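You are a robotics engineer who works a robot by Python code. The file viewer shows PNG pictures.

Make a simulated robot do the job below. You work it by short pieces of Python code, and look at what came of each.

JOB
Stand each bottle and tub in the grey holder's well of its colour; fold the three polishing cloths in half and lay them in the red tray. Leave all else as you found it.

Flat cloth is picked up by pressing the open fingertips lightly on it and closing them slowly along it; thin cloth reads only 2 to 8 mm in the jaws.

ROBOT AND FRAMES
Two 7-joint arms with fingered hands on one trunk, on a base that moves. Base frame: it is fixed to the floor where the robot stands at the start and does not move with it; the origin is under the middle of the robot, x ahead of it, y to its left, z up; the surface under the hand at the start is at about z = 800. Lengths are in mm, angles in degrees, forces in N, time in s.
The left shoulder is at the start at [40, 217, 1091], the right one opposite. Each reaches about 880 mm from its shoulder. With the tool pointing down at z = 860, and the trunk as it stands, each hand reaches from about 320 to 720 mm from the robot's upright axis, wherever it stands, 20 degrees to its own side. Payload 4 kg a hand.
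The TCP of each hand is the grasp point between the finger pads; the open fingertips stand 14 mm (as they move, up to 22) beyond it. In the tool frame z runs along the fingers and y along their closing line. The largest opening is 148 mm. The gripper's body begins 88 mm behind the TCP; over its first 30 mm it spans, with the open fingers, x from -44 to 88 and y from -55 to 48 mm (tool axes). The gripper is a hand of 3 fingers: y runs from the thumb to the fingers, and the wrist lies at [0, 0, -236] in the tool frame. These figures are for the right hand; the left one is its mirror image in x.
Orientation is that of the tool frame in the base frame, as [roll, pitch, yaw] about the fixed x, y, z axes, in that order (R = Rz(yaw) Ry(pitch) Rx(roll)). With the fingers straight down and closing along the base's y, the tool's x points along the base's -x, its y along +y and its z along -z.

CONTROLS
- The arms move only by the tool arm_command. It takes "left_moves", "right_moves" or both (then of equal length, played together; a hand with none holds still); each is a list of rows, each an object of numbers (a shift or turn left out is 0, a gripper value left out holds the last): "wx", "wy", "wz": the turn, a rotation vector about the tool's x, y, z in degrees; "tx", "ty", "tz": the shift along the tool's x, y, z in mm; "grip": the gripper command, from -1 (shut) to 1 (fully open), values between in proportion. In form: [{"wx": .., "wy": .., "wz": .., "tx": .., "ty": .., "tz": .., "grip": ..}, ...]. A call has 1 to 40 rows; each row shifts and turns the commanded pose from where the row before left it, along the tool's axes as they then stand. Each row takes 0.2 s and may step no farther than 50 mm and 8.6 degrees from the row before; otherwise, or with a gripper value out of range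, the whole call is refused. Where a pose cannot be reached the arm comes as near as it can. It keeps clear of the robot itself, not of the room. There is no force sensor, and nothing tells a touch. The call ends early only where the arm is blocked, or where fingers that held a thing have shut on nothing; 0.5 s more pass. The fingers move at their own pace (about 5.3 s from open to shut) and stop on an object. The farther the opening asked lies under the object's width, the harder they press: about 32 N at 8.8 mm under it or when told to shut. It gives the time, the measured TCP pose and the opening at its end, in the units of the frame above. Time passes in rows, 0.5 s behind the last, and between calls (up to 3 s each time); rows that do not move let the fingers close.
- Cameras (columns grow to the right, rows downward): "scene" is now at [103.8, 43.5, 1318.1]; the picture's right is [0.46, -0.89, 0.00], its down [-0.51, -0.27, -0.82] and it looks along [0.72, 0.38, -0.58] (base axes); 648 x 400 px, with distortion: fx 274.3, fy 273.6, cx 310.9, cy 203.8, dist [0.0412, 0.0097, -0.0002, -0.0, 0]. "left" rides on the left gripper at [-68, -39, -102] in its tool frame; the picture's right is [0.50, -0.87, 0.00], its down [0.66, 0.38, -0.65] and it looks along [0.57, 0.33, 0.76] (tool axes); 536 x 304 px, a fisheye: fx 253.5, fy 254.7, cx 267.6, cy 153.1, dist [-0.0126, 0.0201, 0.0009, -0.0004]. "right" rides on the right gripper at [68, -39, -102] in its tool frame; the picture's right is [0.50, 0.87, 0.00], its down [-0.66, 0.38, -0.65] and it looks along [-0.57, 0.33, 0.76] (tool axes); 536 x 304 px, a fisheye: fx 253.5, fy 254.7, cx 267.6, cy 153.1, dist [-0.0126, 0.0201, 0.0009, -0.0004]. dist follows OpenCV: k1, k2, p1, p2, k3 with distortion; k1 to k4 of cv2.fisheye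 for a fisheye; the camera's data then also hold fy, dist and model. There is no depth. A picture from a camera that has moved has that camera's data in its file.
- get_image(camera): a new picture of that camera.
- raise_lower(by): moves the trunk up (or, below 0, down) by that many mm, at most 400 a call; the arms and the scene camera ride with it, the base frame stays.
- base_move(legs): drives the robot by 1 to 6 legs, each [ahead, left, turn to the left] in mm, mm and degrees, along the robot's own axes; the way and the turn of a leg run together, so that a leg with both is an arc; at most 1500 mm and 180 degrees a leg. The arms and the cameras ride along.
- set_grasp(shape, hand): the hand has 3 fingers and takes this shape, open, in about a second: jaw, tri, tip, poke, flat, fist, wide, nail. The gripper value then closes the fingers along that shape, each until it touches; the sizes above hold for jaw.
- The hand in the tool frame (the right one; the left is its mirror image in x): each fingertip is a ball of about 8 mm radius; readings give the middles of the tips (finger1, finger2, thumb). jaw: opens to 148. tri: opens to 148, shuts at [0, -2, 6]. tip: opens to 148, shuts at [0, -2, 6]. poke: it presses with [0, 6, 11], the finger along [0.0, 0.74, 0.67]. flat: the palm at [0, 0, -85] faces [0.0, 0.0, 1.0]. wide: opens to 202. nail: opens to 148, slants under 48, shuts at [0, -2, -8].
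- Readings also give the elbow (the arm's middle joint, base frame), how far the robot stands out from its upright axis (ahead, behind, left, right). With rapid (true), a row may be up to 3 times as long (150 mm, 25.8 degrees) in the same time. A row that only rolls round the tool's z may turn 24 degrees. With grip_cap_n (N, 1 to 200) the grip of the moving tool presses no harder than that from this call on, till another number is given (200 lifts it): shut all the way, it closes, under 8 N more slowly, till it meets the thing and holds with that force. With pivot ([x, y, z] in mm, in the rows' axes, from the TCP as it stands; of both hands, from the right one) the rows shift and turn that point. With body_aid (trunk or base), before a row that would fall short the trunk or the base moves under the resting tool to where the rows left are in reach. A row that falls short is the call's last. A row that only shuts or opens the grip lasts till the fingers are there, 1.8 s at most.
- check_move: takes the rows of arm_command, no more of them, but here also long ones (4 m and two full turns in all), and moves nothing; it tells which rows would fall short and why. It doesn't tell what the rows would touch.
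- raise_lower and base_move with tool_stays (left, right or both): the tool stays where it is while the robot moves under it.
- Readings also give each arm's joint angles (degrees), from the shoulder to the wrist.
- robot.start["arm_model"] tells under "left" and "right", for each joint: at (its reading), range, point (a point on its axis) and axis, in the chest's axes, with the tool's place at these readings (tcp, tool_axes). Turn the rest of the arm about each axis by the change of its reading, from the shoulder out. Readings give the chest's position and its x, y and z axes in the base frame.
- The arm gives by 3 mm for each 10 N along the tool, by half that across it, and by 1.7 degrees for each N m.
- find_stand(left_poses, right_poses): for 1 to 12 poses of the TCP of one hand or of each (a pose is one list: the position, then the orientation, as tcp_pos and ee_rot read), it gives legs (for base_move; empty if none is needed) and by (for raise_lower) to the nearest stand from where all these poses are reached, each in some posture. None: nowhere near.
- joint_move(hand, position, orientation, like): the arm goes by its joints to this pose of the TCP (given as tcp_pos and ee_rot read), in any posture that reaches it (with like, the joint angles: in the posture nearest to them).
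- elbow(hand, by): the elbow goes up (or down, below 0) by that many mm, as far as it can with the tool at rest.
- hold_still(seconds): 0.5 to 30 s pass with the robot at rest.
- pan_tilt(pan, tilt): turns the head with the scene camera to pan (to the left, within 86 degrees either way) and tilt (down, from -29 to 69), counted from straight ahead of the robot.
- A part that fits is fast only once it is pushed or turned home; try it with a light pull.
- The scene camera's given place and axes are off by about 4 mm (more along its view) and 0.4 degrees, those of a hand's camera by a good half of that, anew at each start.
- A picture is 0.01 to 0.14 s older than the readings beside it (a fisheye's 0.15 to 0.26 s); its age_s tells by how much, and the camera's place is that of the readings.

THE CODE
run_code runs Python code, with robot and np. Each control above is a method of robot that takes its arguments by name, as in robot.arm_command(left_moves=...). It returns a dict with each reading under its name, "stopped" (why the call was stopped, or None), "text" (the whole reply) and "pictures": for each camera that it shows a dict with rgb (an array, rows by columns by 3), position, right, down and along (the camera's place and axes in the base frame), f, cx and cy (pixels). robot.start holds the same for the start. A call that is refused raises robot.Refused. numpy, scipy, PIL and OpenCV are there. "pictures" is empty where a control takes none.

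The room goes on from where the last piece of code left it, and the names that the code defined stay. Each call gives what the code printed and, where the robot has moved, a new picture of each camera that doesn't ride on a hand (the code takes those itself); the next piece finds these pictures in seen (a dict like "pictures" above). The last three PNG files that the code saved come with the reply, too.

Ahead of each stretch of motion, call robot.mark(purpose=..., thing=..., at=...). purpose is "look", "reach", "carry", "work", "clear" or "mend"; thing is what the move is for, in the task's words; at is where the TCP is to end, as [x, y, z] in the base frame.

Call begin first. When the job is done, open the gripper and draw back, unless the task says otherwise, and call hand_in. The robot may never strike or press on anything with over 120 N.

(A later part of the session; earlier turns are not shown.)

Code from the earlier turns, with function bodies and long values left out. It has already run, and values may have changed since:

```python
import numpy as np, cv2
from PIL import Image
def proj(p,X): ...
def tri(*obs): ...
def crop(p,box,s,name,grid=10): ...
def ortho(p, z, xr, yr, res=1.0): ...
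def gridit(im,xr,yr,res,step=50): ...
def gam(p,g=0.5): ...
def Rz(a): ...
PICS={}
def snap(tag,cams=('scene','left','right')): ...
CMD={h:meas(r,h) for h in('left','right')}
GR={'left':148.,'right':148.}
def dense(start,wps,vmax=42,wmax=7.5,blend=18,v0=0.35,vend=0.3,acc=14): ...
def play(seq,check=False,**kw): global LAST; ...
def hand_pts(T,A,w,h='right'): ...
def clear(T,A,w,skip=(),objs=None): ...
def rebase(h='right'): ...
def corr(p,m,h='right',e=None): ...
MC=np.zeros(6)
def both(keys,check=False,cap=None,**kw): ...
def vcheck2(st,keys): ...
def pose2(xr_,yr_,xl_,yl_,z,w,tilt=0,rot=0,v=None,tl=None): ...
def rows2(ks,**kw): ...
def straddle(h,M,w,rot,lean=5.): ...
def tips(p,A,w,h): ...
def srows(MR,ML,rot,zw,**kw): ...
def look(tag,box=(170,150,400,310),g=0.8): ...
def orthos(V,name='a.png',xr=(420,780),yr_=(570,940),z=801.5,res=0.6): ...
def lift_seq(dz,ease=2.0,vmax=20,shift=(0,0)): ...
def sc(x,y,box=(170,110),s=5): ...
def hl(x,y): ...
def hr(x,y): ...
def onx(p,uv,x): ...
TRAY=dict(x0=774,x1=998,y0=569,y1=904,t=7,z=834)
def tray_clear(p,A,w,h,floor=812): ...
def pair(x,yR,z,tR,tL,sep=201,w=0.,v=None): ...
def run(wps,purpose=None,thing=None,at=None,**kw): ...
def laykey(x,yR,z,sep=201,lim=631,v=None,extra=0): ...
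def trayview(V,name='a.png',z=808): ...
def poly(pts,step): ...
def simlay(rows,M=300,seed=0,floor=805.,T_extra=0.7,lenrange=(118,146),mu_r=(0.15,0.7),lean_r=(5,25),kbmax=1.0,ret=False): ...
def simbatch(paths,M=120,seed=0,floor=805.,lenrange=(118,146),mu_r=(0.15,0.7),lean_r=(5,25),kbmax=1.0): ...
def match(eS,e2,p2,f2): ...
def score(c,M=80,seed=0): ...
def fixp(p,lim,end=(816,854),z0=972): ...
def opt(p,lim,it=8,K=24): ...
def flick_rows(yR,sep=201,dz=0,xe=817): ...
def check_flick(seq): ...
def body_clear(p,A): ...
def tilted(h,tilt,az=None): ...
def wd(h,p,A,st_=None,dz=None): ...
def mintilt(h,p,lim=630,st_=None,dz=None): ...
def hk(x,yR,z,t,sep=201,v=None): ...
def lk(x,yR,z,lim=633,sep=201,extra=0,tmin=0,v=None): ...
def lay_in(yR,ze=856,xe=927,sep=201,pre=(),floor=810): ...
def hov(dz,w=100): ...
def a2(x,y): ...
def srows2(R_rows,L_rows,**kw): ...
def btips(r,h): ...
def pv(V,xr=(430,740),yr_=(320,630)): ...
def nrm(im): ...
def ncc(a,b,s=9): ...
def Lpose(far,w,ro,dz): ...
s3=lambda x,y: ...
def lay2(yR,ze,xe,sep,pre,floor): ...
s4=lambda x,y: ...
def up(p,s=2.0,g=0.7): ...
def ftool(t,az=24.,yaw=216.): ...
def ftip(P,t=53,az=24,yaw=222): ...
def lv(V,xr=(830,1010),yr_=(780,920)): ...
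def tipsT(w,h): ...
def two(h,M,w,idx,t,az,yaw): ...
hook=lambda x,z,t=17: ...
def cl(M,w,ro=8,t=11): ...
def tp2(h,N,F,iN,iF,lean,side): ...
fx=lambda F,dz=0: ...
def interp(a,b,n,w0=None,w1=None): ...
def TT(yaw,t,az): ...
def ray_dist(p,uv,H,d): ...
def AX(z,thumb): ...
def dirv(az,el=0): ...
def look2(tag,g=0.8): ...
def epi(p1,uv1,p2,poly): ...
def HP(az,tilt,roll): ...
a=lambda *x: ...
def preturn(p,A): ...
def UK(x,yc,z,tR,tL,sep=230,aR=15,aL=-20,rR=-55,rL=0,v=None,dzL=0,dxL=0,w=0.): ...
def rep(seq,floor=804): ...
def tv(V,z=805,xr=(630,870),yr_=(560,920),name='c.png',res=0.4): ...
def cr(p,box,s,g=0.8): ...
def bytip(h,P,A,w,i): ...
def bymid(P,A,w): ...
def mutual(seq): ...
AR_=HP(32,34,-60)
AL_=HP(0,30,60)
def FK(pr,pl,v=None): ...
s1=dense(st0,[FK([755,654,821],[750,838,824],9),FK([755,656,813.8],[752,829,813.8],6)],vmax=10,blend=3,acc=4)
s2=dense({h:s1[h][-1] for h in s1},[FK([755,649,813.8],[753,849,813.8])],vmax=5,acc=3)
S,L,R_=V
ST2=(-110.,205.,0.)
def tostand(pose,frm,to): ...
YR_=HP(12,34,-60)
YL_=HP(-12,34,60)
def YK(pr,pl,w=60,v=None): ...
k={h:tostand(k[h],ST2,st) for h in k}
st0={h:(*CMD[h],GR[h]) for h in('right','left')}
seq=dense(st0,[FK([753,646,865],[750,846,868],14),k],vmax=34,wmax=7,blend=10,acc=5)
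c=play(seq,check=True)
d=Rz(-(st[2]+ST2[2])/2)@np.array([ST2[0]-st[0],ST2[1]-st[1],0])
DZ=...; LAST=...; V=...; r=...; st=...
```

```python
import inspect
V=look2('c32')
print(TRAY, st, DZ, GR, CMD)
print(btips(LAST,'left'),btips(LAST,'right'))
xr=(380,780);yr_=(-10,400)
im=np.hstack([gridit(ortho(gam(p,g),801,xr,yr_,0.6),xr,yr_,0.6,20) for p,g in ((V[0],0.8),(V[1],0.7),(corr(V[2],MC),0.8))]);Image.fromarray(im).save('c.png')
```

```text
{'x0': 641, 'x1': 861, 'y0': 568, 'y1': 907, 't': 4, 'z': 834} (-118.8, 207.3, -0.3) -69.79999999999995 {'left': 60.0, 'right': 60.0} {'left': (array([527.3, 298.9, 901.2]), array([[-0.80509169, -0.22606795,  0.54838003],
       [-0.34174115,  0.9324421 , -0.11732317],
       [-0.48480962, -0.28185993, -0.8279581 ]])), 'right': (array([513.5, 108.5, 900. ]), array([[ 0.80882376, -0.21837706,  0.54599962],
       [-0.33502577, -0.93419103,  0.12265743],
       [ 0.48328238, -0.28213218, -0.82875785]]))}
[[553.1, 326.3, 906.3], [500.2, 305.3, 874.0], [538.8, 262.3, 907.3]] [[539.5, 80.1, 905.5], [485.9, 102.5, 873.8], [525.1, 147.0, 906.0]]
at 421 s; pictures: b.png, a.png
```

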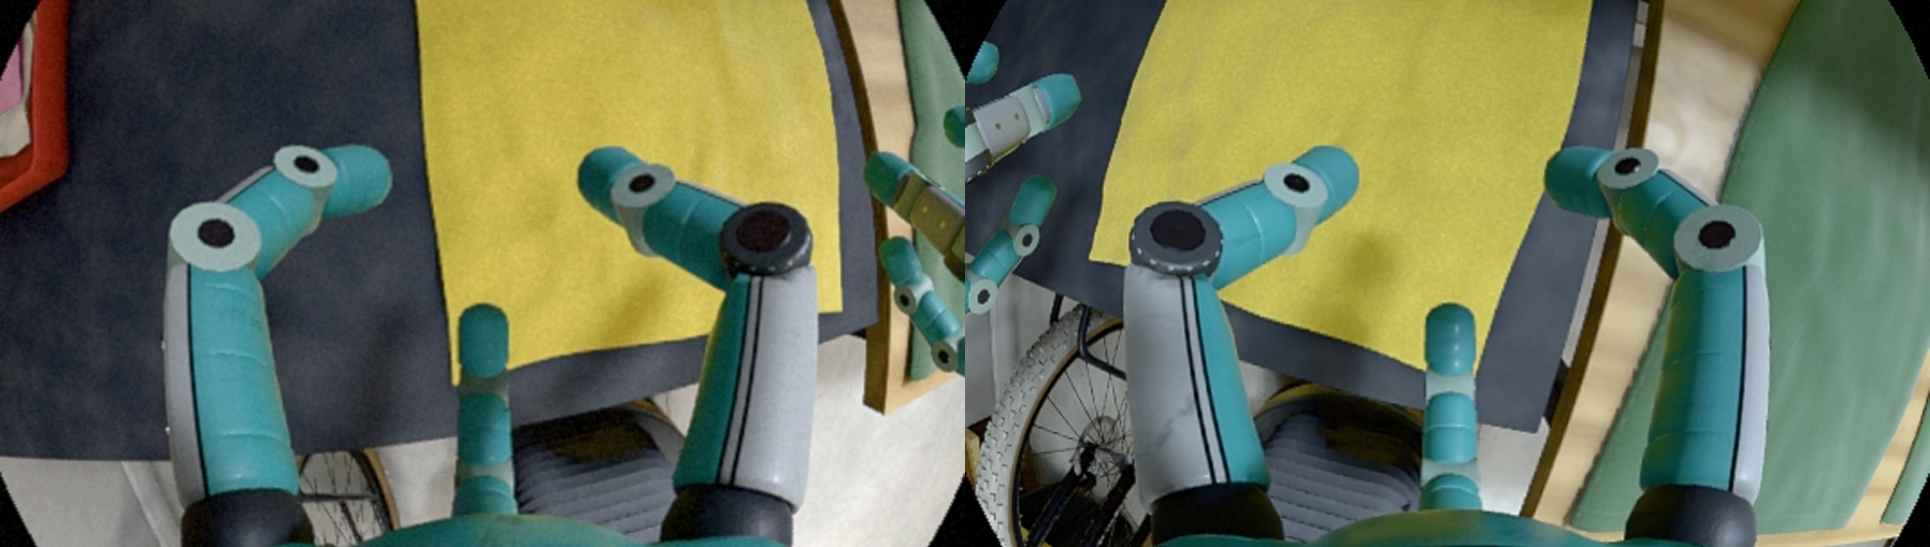

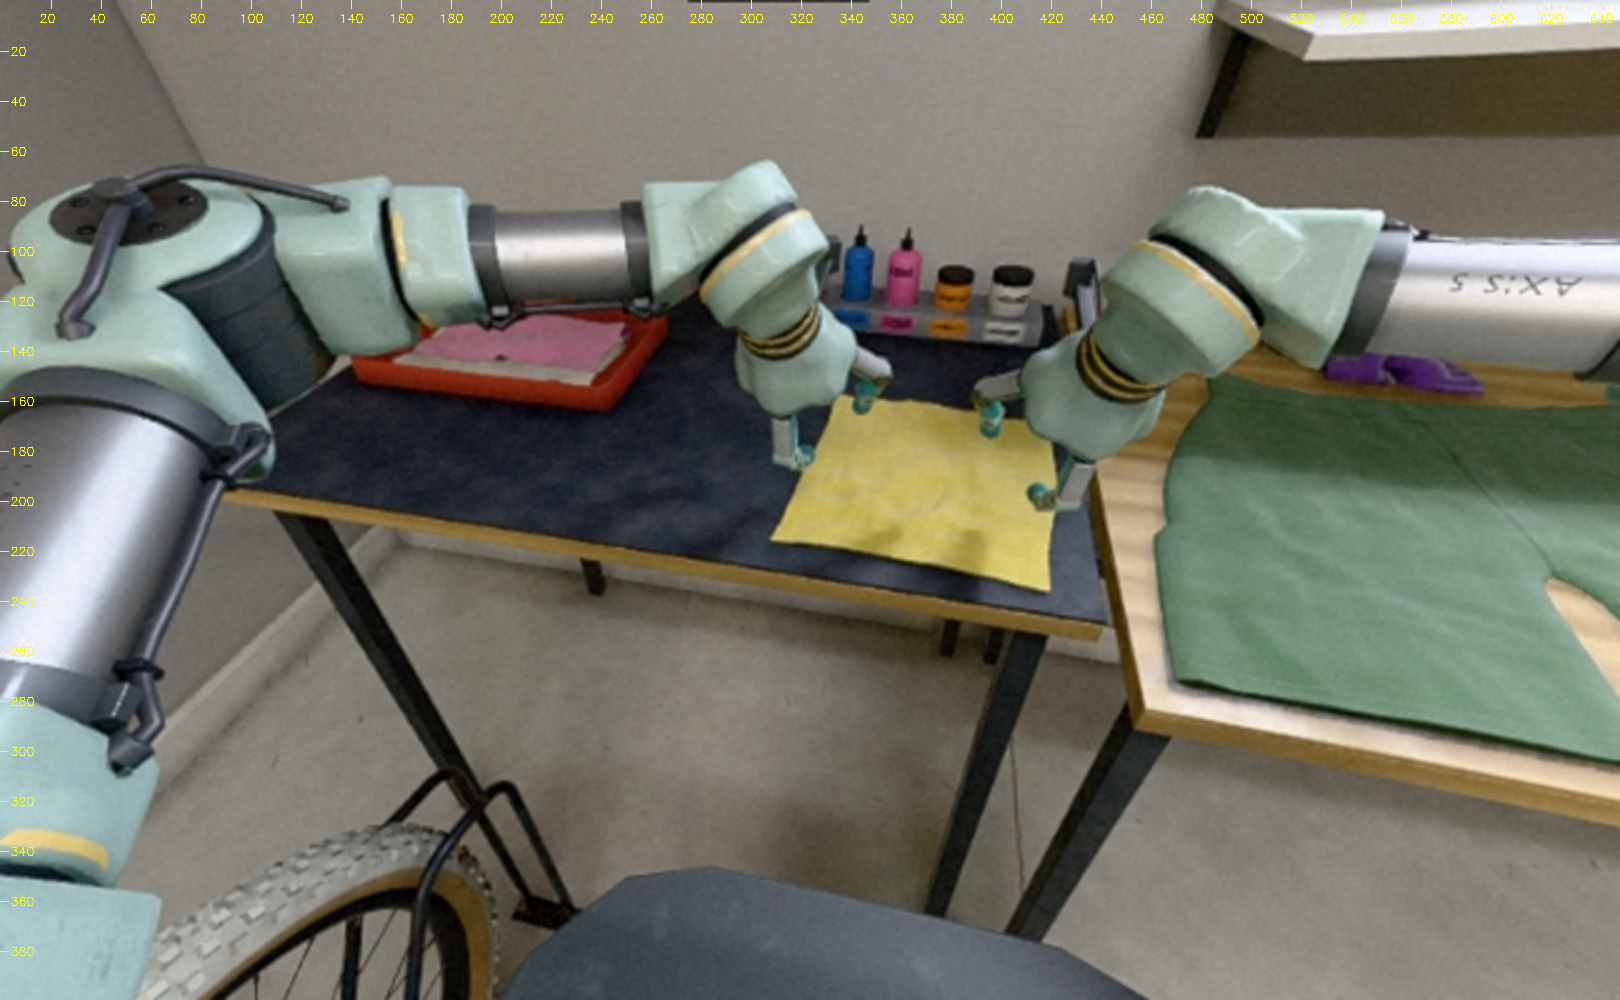

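View c.png

```text
The path c.png is not an absolute path, it should start with `/`. Maybe you meant /c.png?
```

```python
import os;print(os.getcwd())
xr=(280,780);yr_=(-60,400)
im=np.hstack([gridit(ortho(gam(p,g),801,xr,yr_,0.7),xr,yr_,0.7,20) for p,g in ((V[0],0.8),(V[1],0.7),(corr(V[2],MC),0.8))]);Image.fromarray(im).save('c.png')
```

```text
/workdir/runs/start0
at 421 s; pictures: c.png
```

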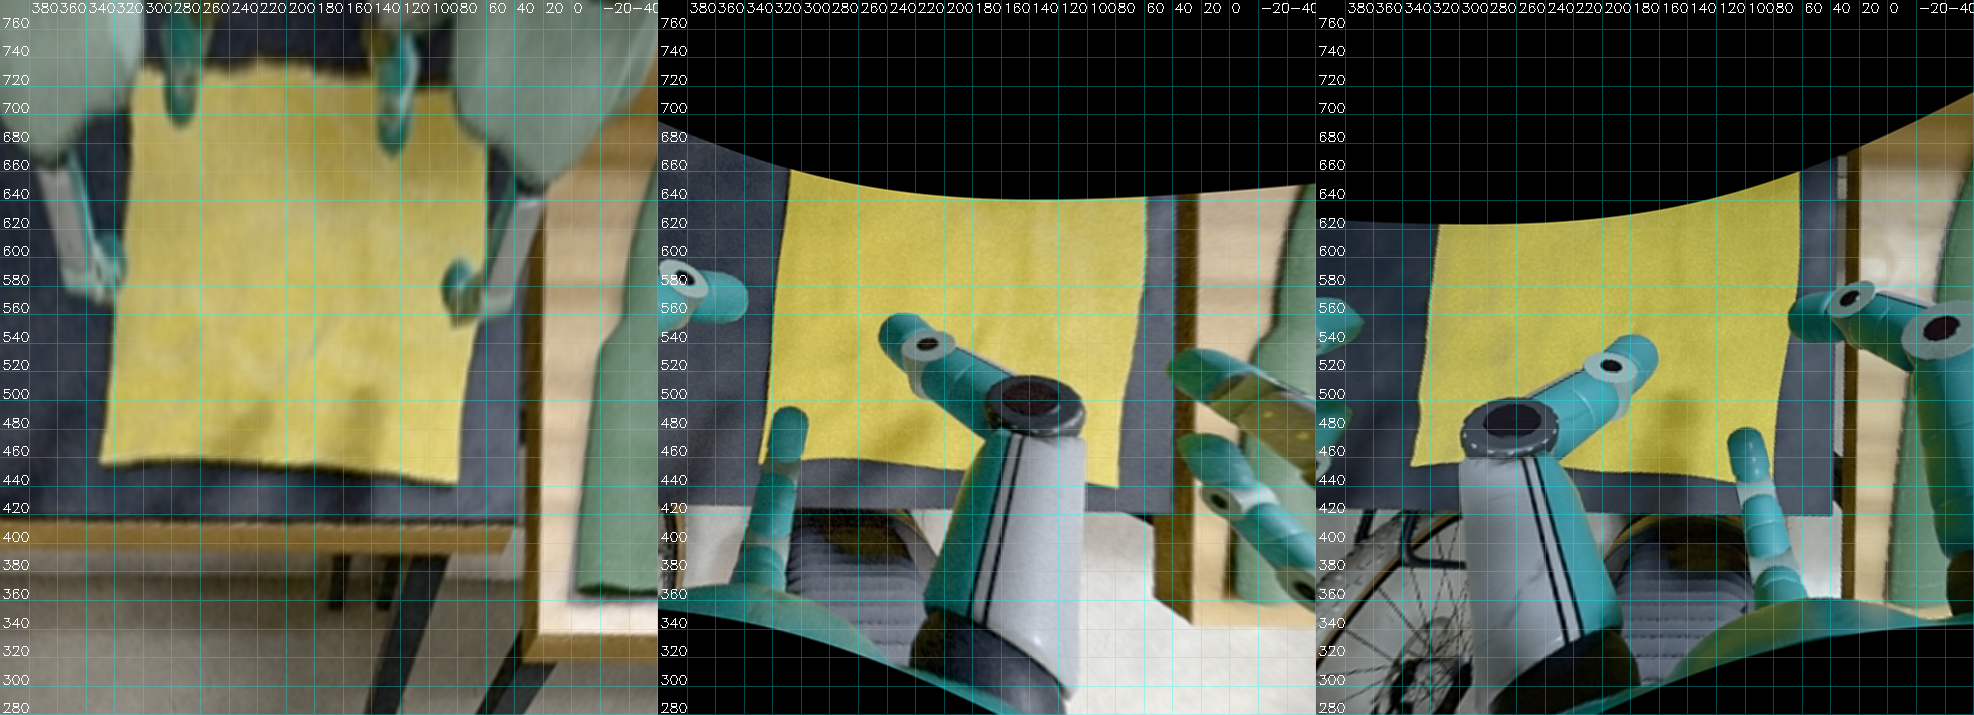

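```python
def boxclear(p,A,w,h,lo,hi):
    X,rad=hand_pts(p,A,w,h);return round(float((np.linalg.norm(np.maximum(np.maximum(np.array(lo)-X,X-np.array(hi)),0),axis=1)-rad).min()),1)
TB=((421,38,770),(1090,1100,800.3));SB=((325,-900,765),(1090,32,804))
st0={h:(CMD[h][0],CMD[h][1],GR[h]) for h in ('left','right')}
s1=dense(st0,[YK((492,102,830),(506,304,830)),YK((492,102,808.3),(506,304,808.3),v=9)],blend=4)
s1b={h:s1[h]+[s1[h][-1]] for h in s1}
e={h:s1b[h][-1] for h in s1b}
s2=dense(e,[YK((436,102,808.3),(436,306,808.3),v=14)],blend=0)
seq={h:s1b[h]+s2[h] for h in s1}
print([min(boxclear(*k,h,*SB) for k in seq[h]) for h in seq])
play(seq,check=True)
for h,az,ro,y in (('right',12,-60,94),('left',-12,60,314)):
    k=bymid((405,y,797),HP(az,62,ro),44);print(h,tips(*k,h).tolist(),boxclear(*k,h,*SB),boxclear(*k,h,*TB),wd(h,k[0],k[1]))
```

```text
[215.4, 49.3]
13 rows; every row is in reach
left fingertips at the last pose, as now bent (base frame): [[489.0, 328.0, 840.0], [436.0, 306.0, 808.0], [475.0, 264.0, 840.0]]
right fingertips at the last pose, as now bent (base frame): [[489.0, 79.0, 841.0], [436.0, 102.0, 809.0], [475.0, 145.0, 841.0]]
right [[417.3, 70.1, 810.2], [391.2, 91.1, 770.5], [406.5, 120.9, 810.2]] 20.6 0.1 302.35679450945827
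left [[417.3, 337.9, 810.2], [391.2, 316.9, 770.5], [406.5, 287.1, 810.2]] 229.5 0.1 301.56527863303404
at 421 s; pictures: scene
```

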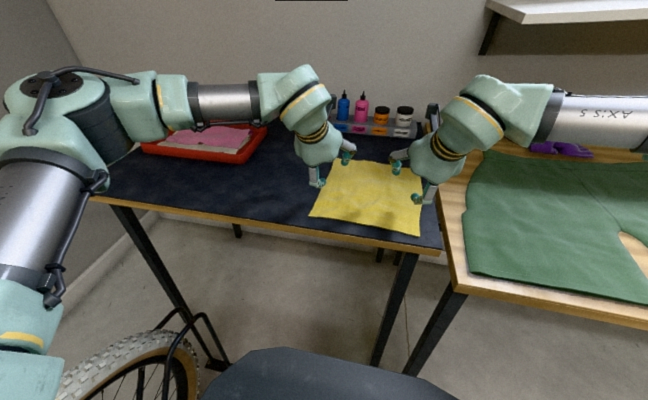

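```python
robot.mark(purpose='reach',thing='yellow polishing cloth',at=s1b['right'][-1][0].round().tolist())
r=play(s1b)
print(btips(r,'left'),btips(r,'right'))
robot.mark(purpose='work',thing='yellow polishing cloth',at=s2['right'][-1][0].round().tolist())
r=play(s2)
print(btips(r,'left'),btips(r,'right'))
V=look2('c33')
xr=(280,780);yr_=(-60,400)
im=np.hstack([gridit(ortho(gam(p,g),801,xr,yr_,0.7),xr,yr_,0.7,20) for p,g in ((V[0],0.8),(V[1],0.7),(corr(V[2],MC),0.8))]);Image.fromarray(im).save('c.png')
```

```text
t 422.8 7 rows left at [533.3 298.  835. ] off [-0.2 -0.1  0.5] ang [-0.1 -0.2  0.1] w 60.9 q [98, 28, -100, 94, -135, 76, -19] elb [258.0, 565.0, 1063.0] chest [-111.4, 205.1, 1020.2]
t 422.8 7 rows right at [519.1 108.2 835.1] off [-0.4  0.3  0.6] ang [ 0.2 -0.  -0. ] w 59.8 q [102, 28, -106, 98, -132, 72, -13] elb [252.0, -160.0, 1085.0] chest [-111.4, 205.1, 1020.2]
[[559.1, 325.4, 840.2], [506.3, 304.4, 807.8], [544.7, 261.4, 841.1]] [[544.8, 79.6, 840.6], [491.5, 102.5, 808.9], [531.0, 146.6, 841.2]]
t 424.5 6 rows left at [463.4 300.3 834.9] off [-0.1  0.2  0.4] ang [-0.2 -0.2  0.1] w 60.9 q [100, 32, -101, 112, -142, 83, -9] elb [244.0, 591.0, 1071.0] chest [-112.0, 205.1, 1020.2]
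t 424.5 6 rows right at [463.2 108.  835.2] off [-0.3  0.1  0.7] ang [ 0.2 -0.  -0.1] w 60.2 q [104, 32, -107, 112, -138, 77, -5] elb [241.0, -178.0, 1092.0] chest [-112.0, 205.1, 1020.2]
[[489.1, 327.7, 840.0], [436.4, 306.6, 807.7], [474.9, 263.8, 841.1]] [[488.9, 79.3, 840.7], [435.5, 102.3, 809.0], [475.2, 146.4, 841.3]]
at 424 s; pictures: scene, b.png, a.png, c.png
```

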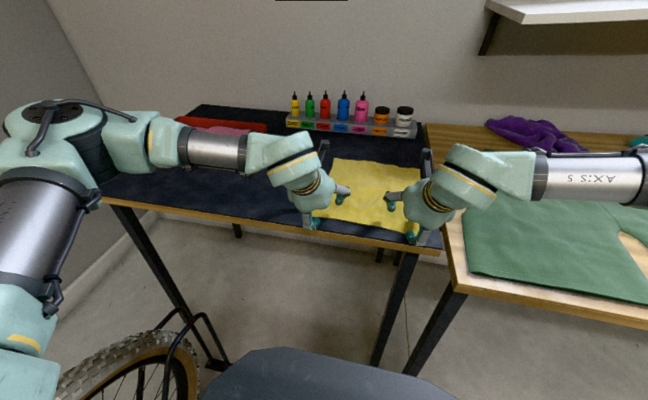

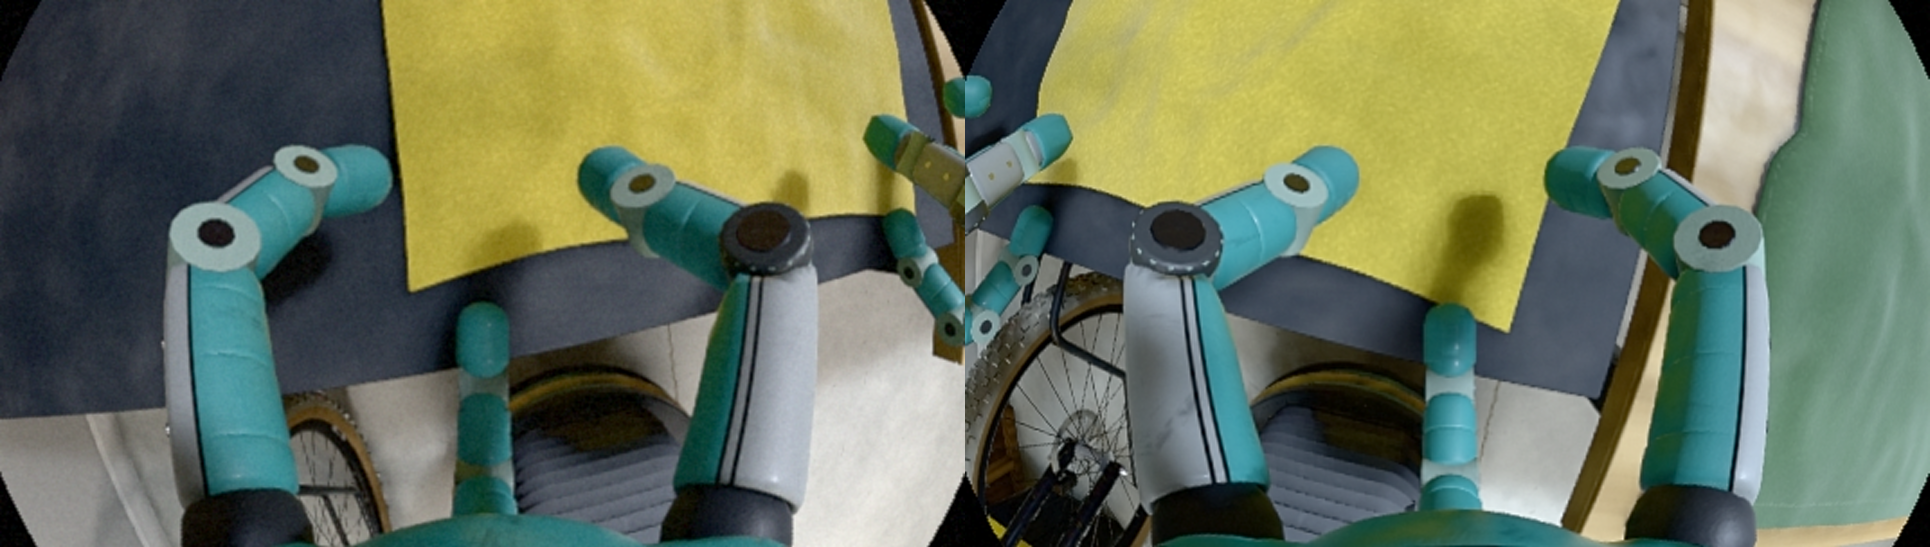

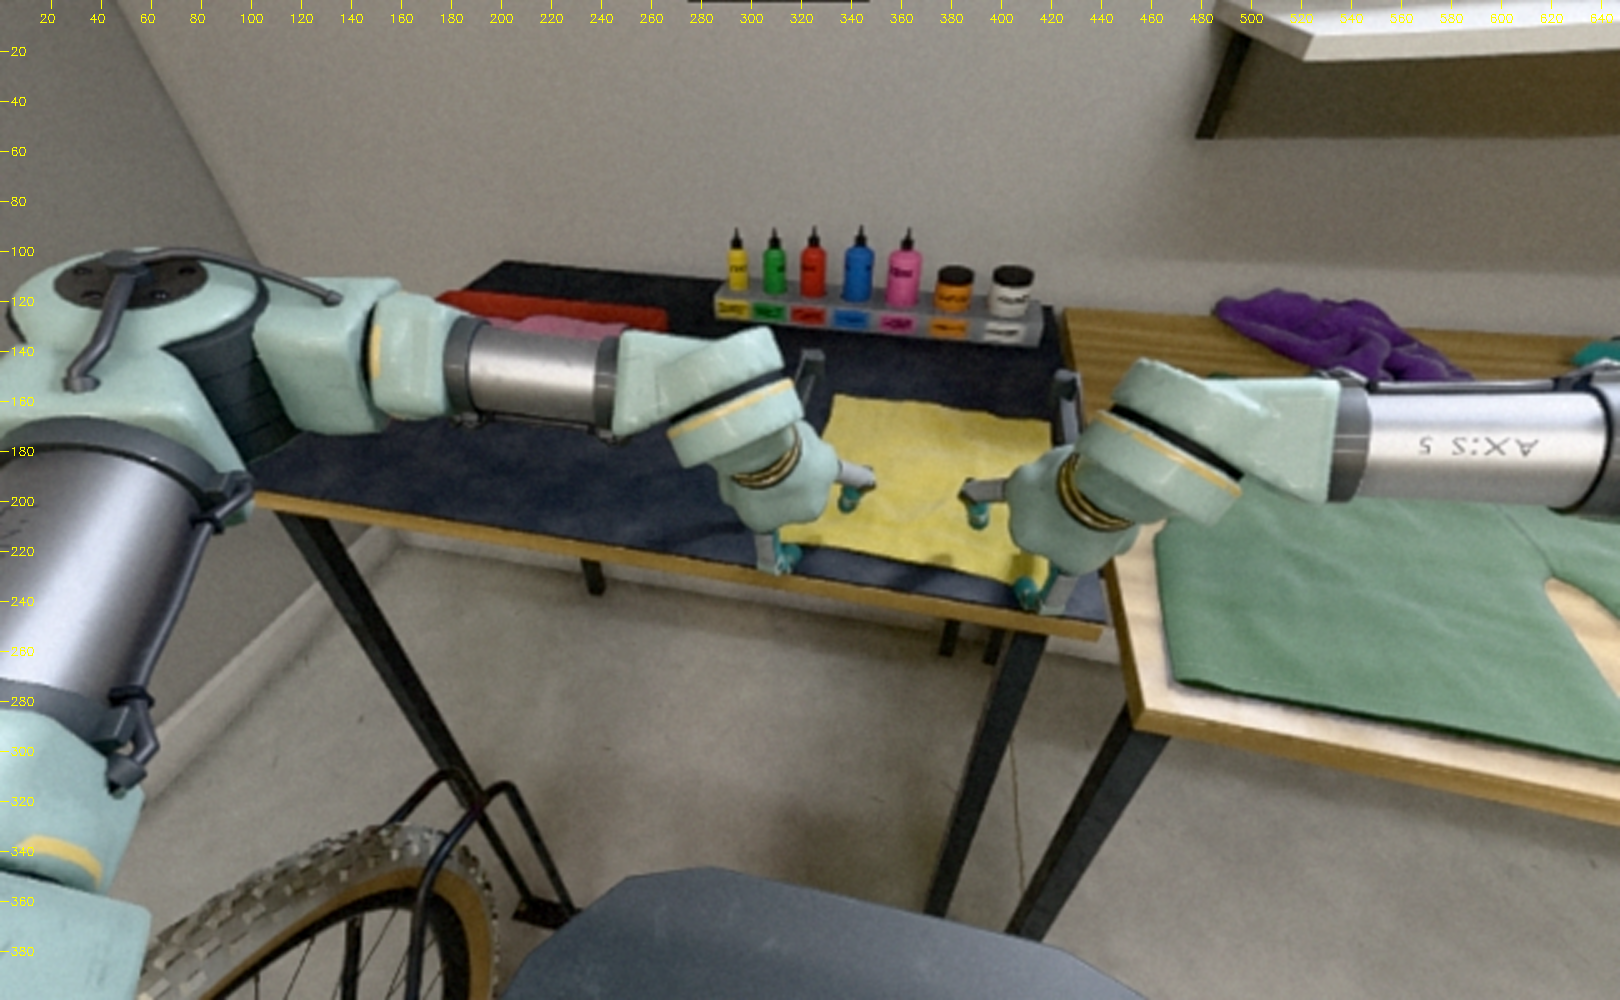

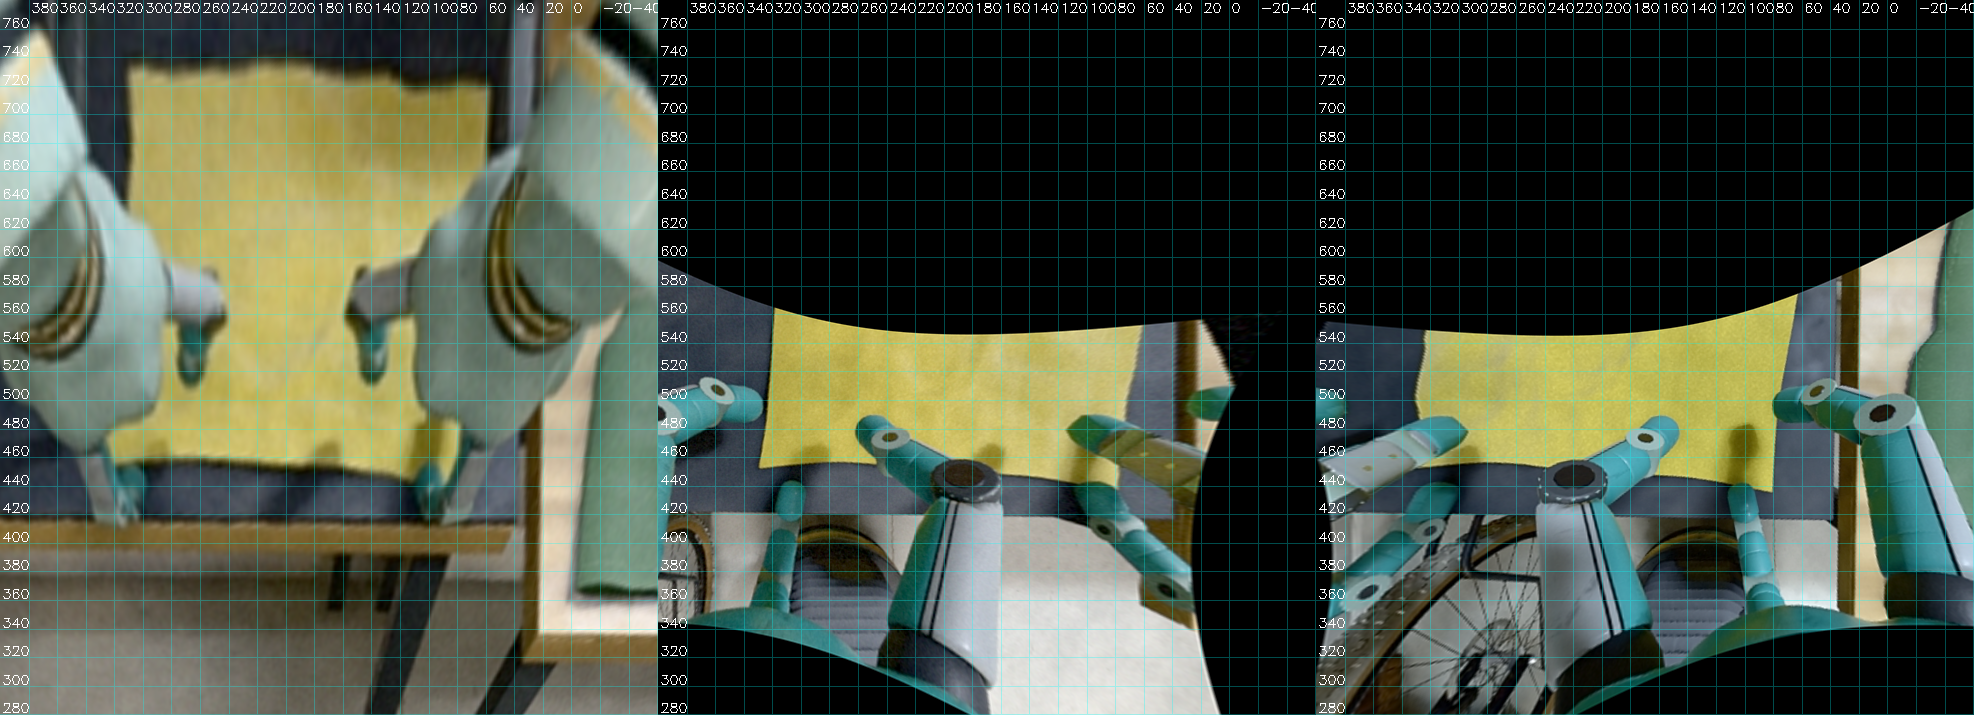

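```python
def zoom(p,c,r=25,s=8):
    u,v=int(round(c[0])),int(round(c[1]));im=np.pad(p['rgb'],((r,r),(r,r),(0,0)))[v:v+2*r,u:u+2*r]
    im=np.ascontiguousarray(cv2.resize(im,None,fx=s,fy=s,interpolation=cv2.INTER_CUBIC))
    x=int((c[0]-u+r+0.5)*s);y=int((c[1]-v+r+0.5)*s);cv2.drawMarker(im,(x,y),(255,0,0),0,14,1);cv2.putText(im,f'{c[0]:.1f},{c[1]:.1f}',(4,14),0,0.5,(255,255,255),1);return im
ps=[PICS['c32_left'],PICS['c33_left'],corr(PICS['c32_right'],MC),corr(PICS['c33_right'],MC),PICS['c32_scene']]
rows_=[np.hstack([zoom(gam(p,0.8),proj(p,X)) for p in ps]) for X in ([453,329,801],[438,78,801])]
Image.fromarray(np.vstack(rows_)).save('c.png')
print(AR_,AL_)
print(LAST['left_fingertips'],LAST['right_fingertips'])
```

```text
[[ 0.87383069  0.10739168  0.47422248]
 [-0.04355919 -0.95409269  0.29632709]
 [ 0.48427526 -0.27959645 -0.82903757]] [[-0.75      -0.4330127  0.5      ]
 [-0.5        0.8660254  0.       ]
 [-0.4330127 -0.25      -0.8660254]]
[[-32.6, 18.3, 6.7], [32.8, 19.7, 6.9], [0.3, -38.4, 5.5]] [[33.2, 19.3, 6.1], [-33.0, 19.0, 5.9], [-0.6, -40.2, 6.1]]
at 424 s; pictures: c.png
```

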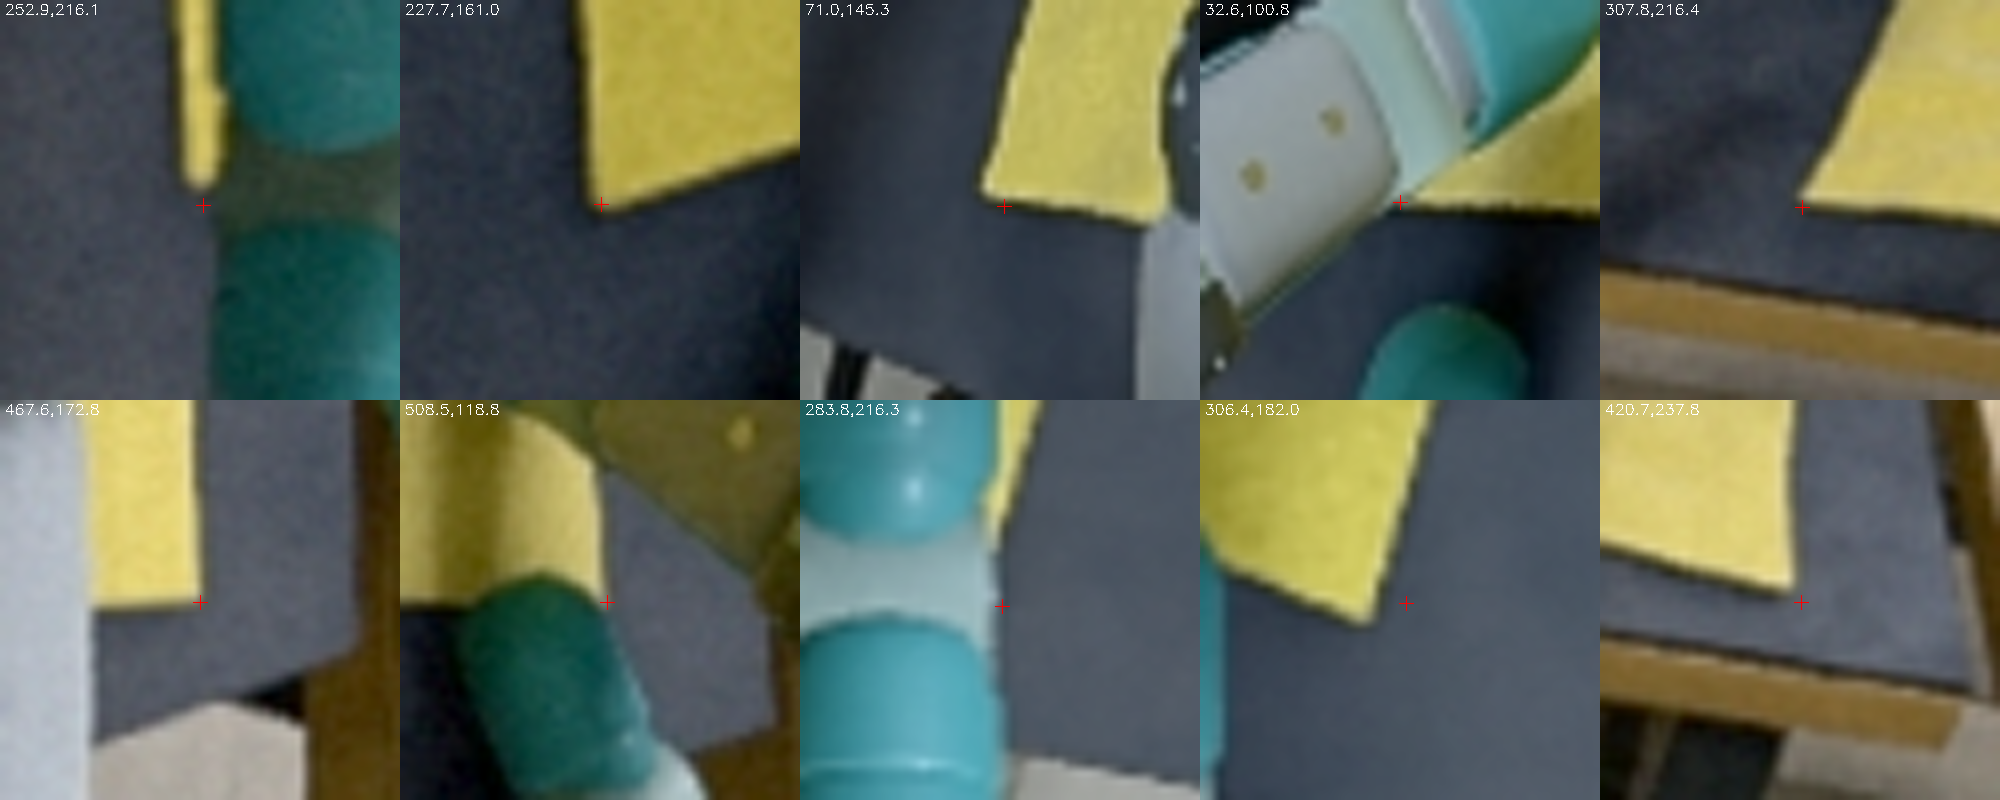

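```python
print(tri((ps[0],np.array([251.3,214.3])),(ps[1],np.array([226.7,162.2])),(ps[2],np.array([68.0,144.0]))))
print(tri((ps[0],np.array([467.8,173.2])),(ps[3],np.array([302.2,185.0]))))
st0={h:(CMD[h][0],CMD[h][1],GR[h]) for h in ('left','right')}
s1=dense(st0,[YK((440,102,826),(440,306,826)),YK((490,102,826),(504,304,826)),YK((492,102,805.8),(506,304,805.8),v=10)],blend=5)
s1={h:s1[h]+[s1[h][-1]] for h in s1}
c=play(s1,check=True)
if 'every row is in reach' in c['text']:
    robot.mark(purpose='mend',thing='yellow polishing cloth',at=s1['right'][-1][0].round().tolist())
    r=play(s1);print(btips(r,'left'),btips(r,'right'),r['left_fingertips'],r['right_fingertips'])
    V=look2('c34')
```

```text
(array([454.6, 329.6, 805. ]), [[0.4, 1.9], [-1.4, -2.6], [0.6, 0.1]])
(array([437.3,  80.5, 803.9]), [[-0.0, 1.1], [0.9, -1.8]])
8 rows; every row is in reach
left fingertips at the last pose, as now bent (base frame): [[559.0, 326.0, 838.0], [506.0, 304.0, 806.0], [545.0, 262.0, 838.0]]
right fingertips at the last pose, as now bent (base frame): [[545.0, 79.0, 838.0], [492.0, 102.0, 806.0], [531.0, 145.0, 838.0]]
t 426.6 8 rows left at [532.6 298.4 833.6] off [-0.9  0.3  1.6] ang [-0.  -0.1  0.1] w 60.9 q [98, 28, -100, 94, -135, 76, -19] elb [258.0, 565.0, 1060.0] chest [-112.5, 205.1, 1020.2]
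t 426.6 8 rows right at [518.4 107.5 833.5] off [-1.1 -0.4  1.5] ang [ 0.2  0.2 -0.1] w 60.2 q [102, 29, -106, 98, -133, 72, -14] elb [252.0, -161.0, 1082.0] chest [-112.5, 205.1, 1020.2]
[[558.4, 325.8, 838.7], [506.0, 304.6, 807.3], [544.1, 261.8, 839.7]] [[544.1, 78.9, 838.9], [489.6, 102.4, 808.3], [530.4, 145.9, 839.5]] [[-32.6, 18.3, 6.7], [32.1, 19.2, 6.5], [0.3, -38.4, 5.5]] [[33.2, 19.3, 6.1], [-33.6, 18.4, 4.7], [-0.6, -40.2, 6.1]]
at 427 s; pictures: scene, b.png, a.png
```

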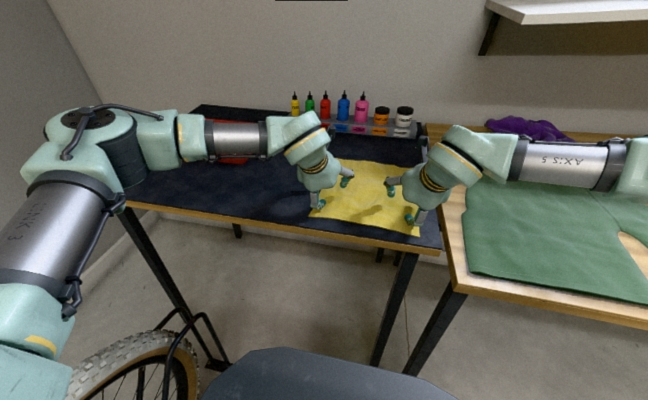

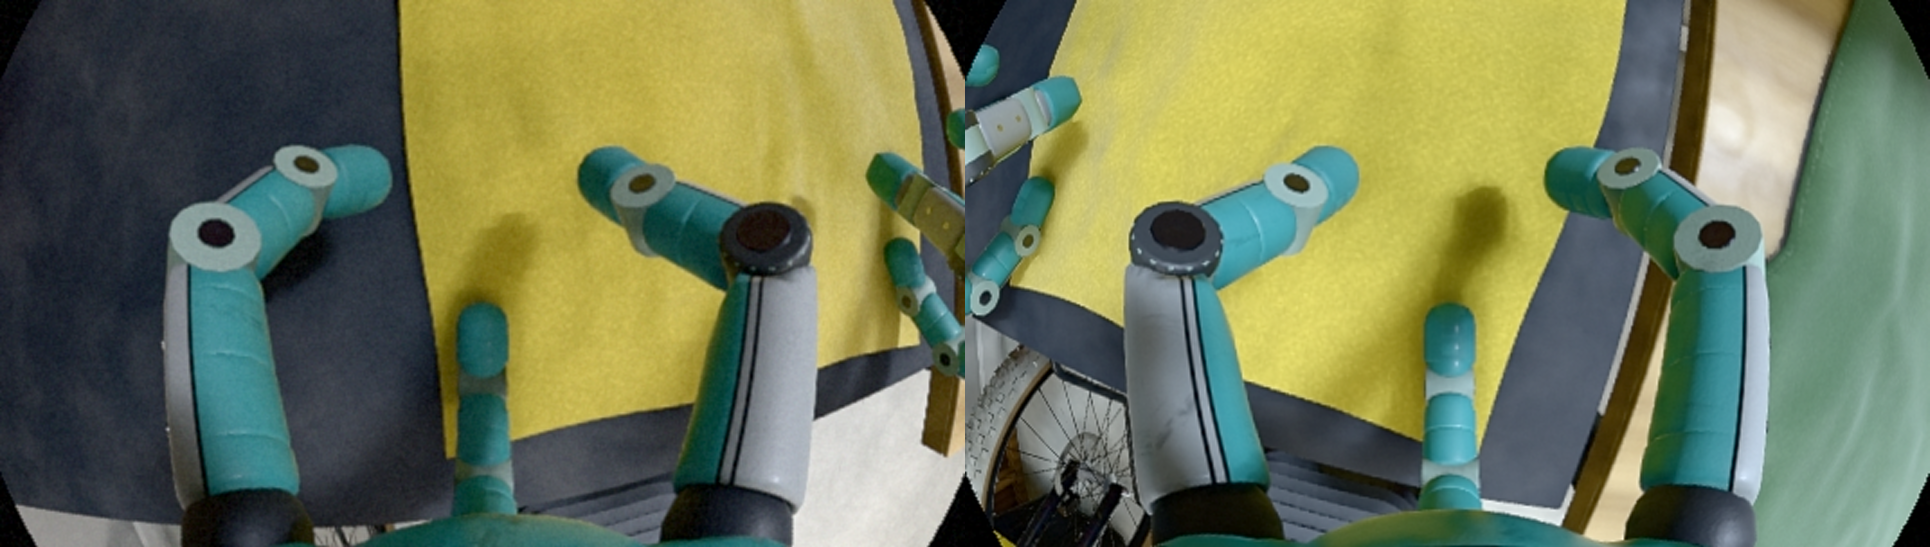

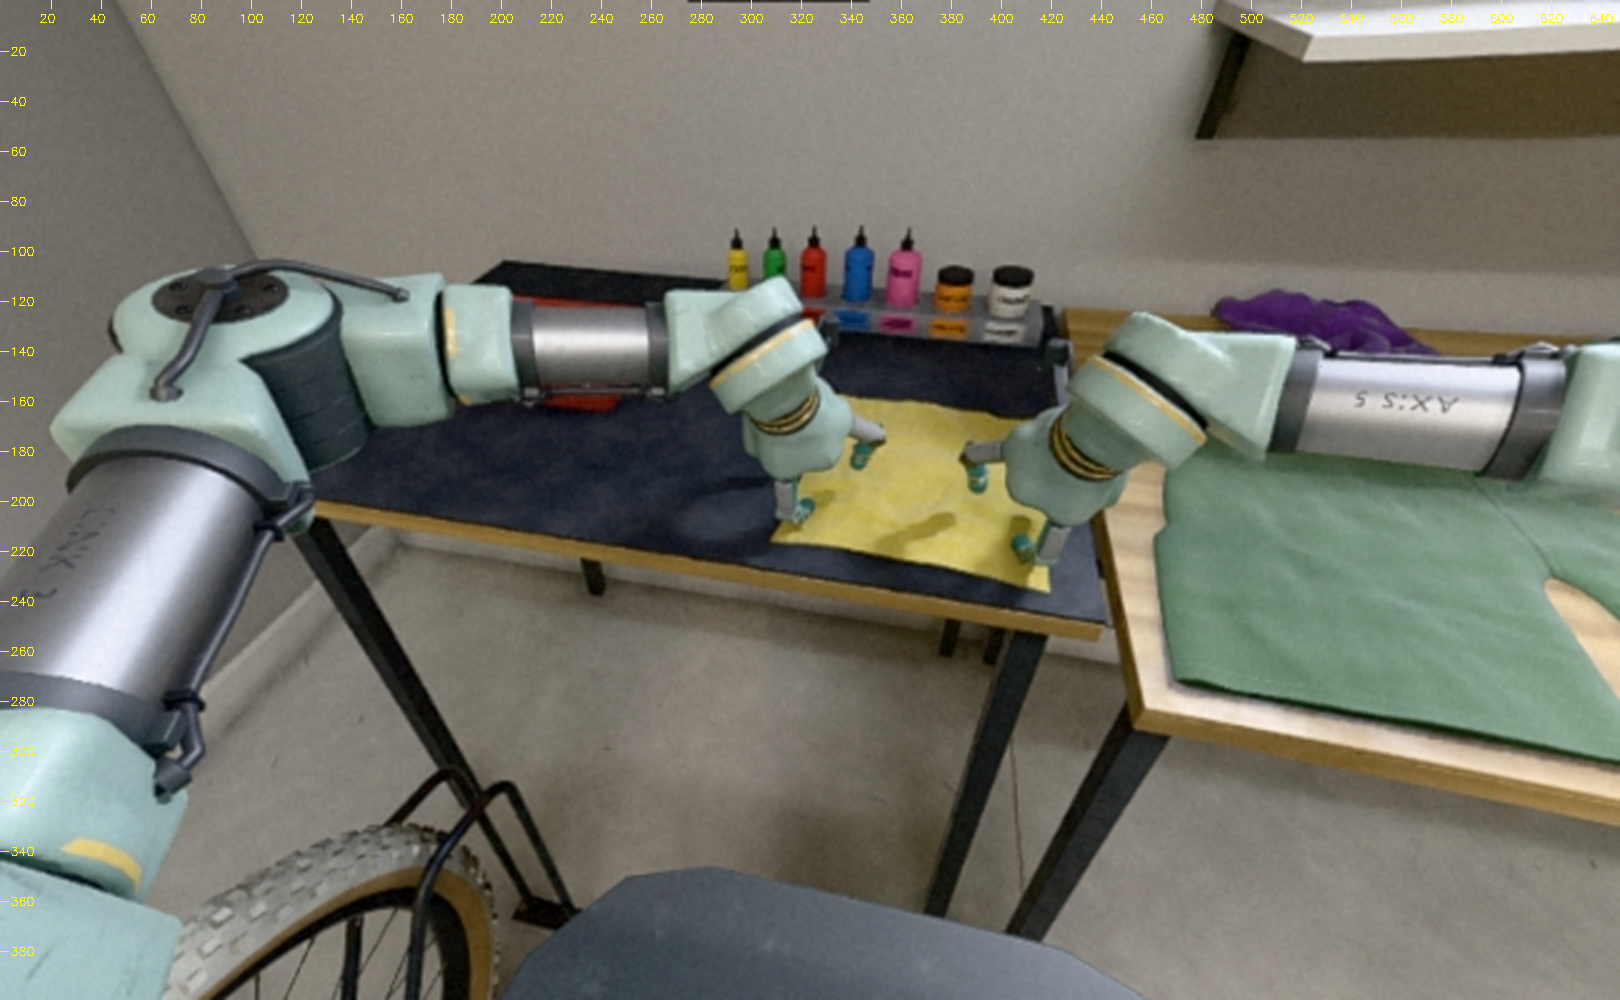

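```python
def ov3(V,z=801,xr=(300,780),yr_=(-40,400),res=0.66):
    im=np.hstack([gridit(ortho(gam(p,g),z,xr,yr_,res),xr,yr_,res,20) for p,g in ((V[0],0.8),(V[1],0.7),(corr(V[2],MC),0.8))]);Image.fromarray(im).save('c.png')
def cur(): return {h:(CMD[h][0],CMD[h][1],GR[h]) for h in ('left','right')}
s2=dense(cur(),[YK((474,102,805.8),(484,304.5,805.8),v=10)],blend=0)
robot.mark(purpose='work',thing='yellow polishing cloth',at=YK((434,102,805.8),(434,306,805.8))['right'][0].round().tolist())
r=play(s2);print(btips(r,'left'),btips(r,'right'),r['left_fingertips'],r['right_fingertips'])
V=look2('c35');ov3(V)
```

```text
t 427.8 3 rows left at [511.4 298.6 832.8] off [-0.1 -0.   0.8] ang [-0.2 -0.2  0. ] w 60.2 q [98, 29, -100, 100, -138, 78, -16] elb [253.0, 575.0, 1063.0] chest [-111.7, 205.0, 1020.2]
t 427.8 3 rows right at [502.3 107.9 833.1] off [0.8 0.  1.1] ang [ 0.2 -0.1 -0.1] w 59.1 q [102, 30, -106, 103, -135, 74, -11] elb [249.0, -167.0, 1084.0] chest [-111.7, 205.0, 1020.2]
[[537.2, 326.0, 837.9], [485.7, 304.0, 807.0], [522.8, 262.0, 839.0]] [[528.0, 79.2, 838.7], [476.5, 102.5, 807.3], [514.3, 146.3, 839.2]] [[-32.6, 18.3, 6.7], [31.4, 18.1, 6.6], [0.3, -38.4, 5.5]] [[33.2, 19.3, 6.1], [-31.4, 18.2, 6.5], [-0.6, -40.2, 6.1]]
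at 428 s; pictures: scene, b.png, a.png
```

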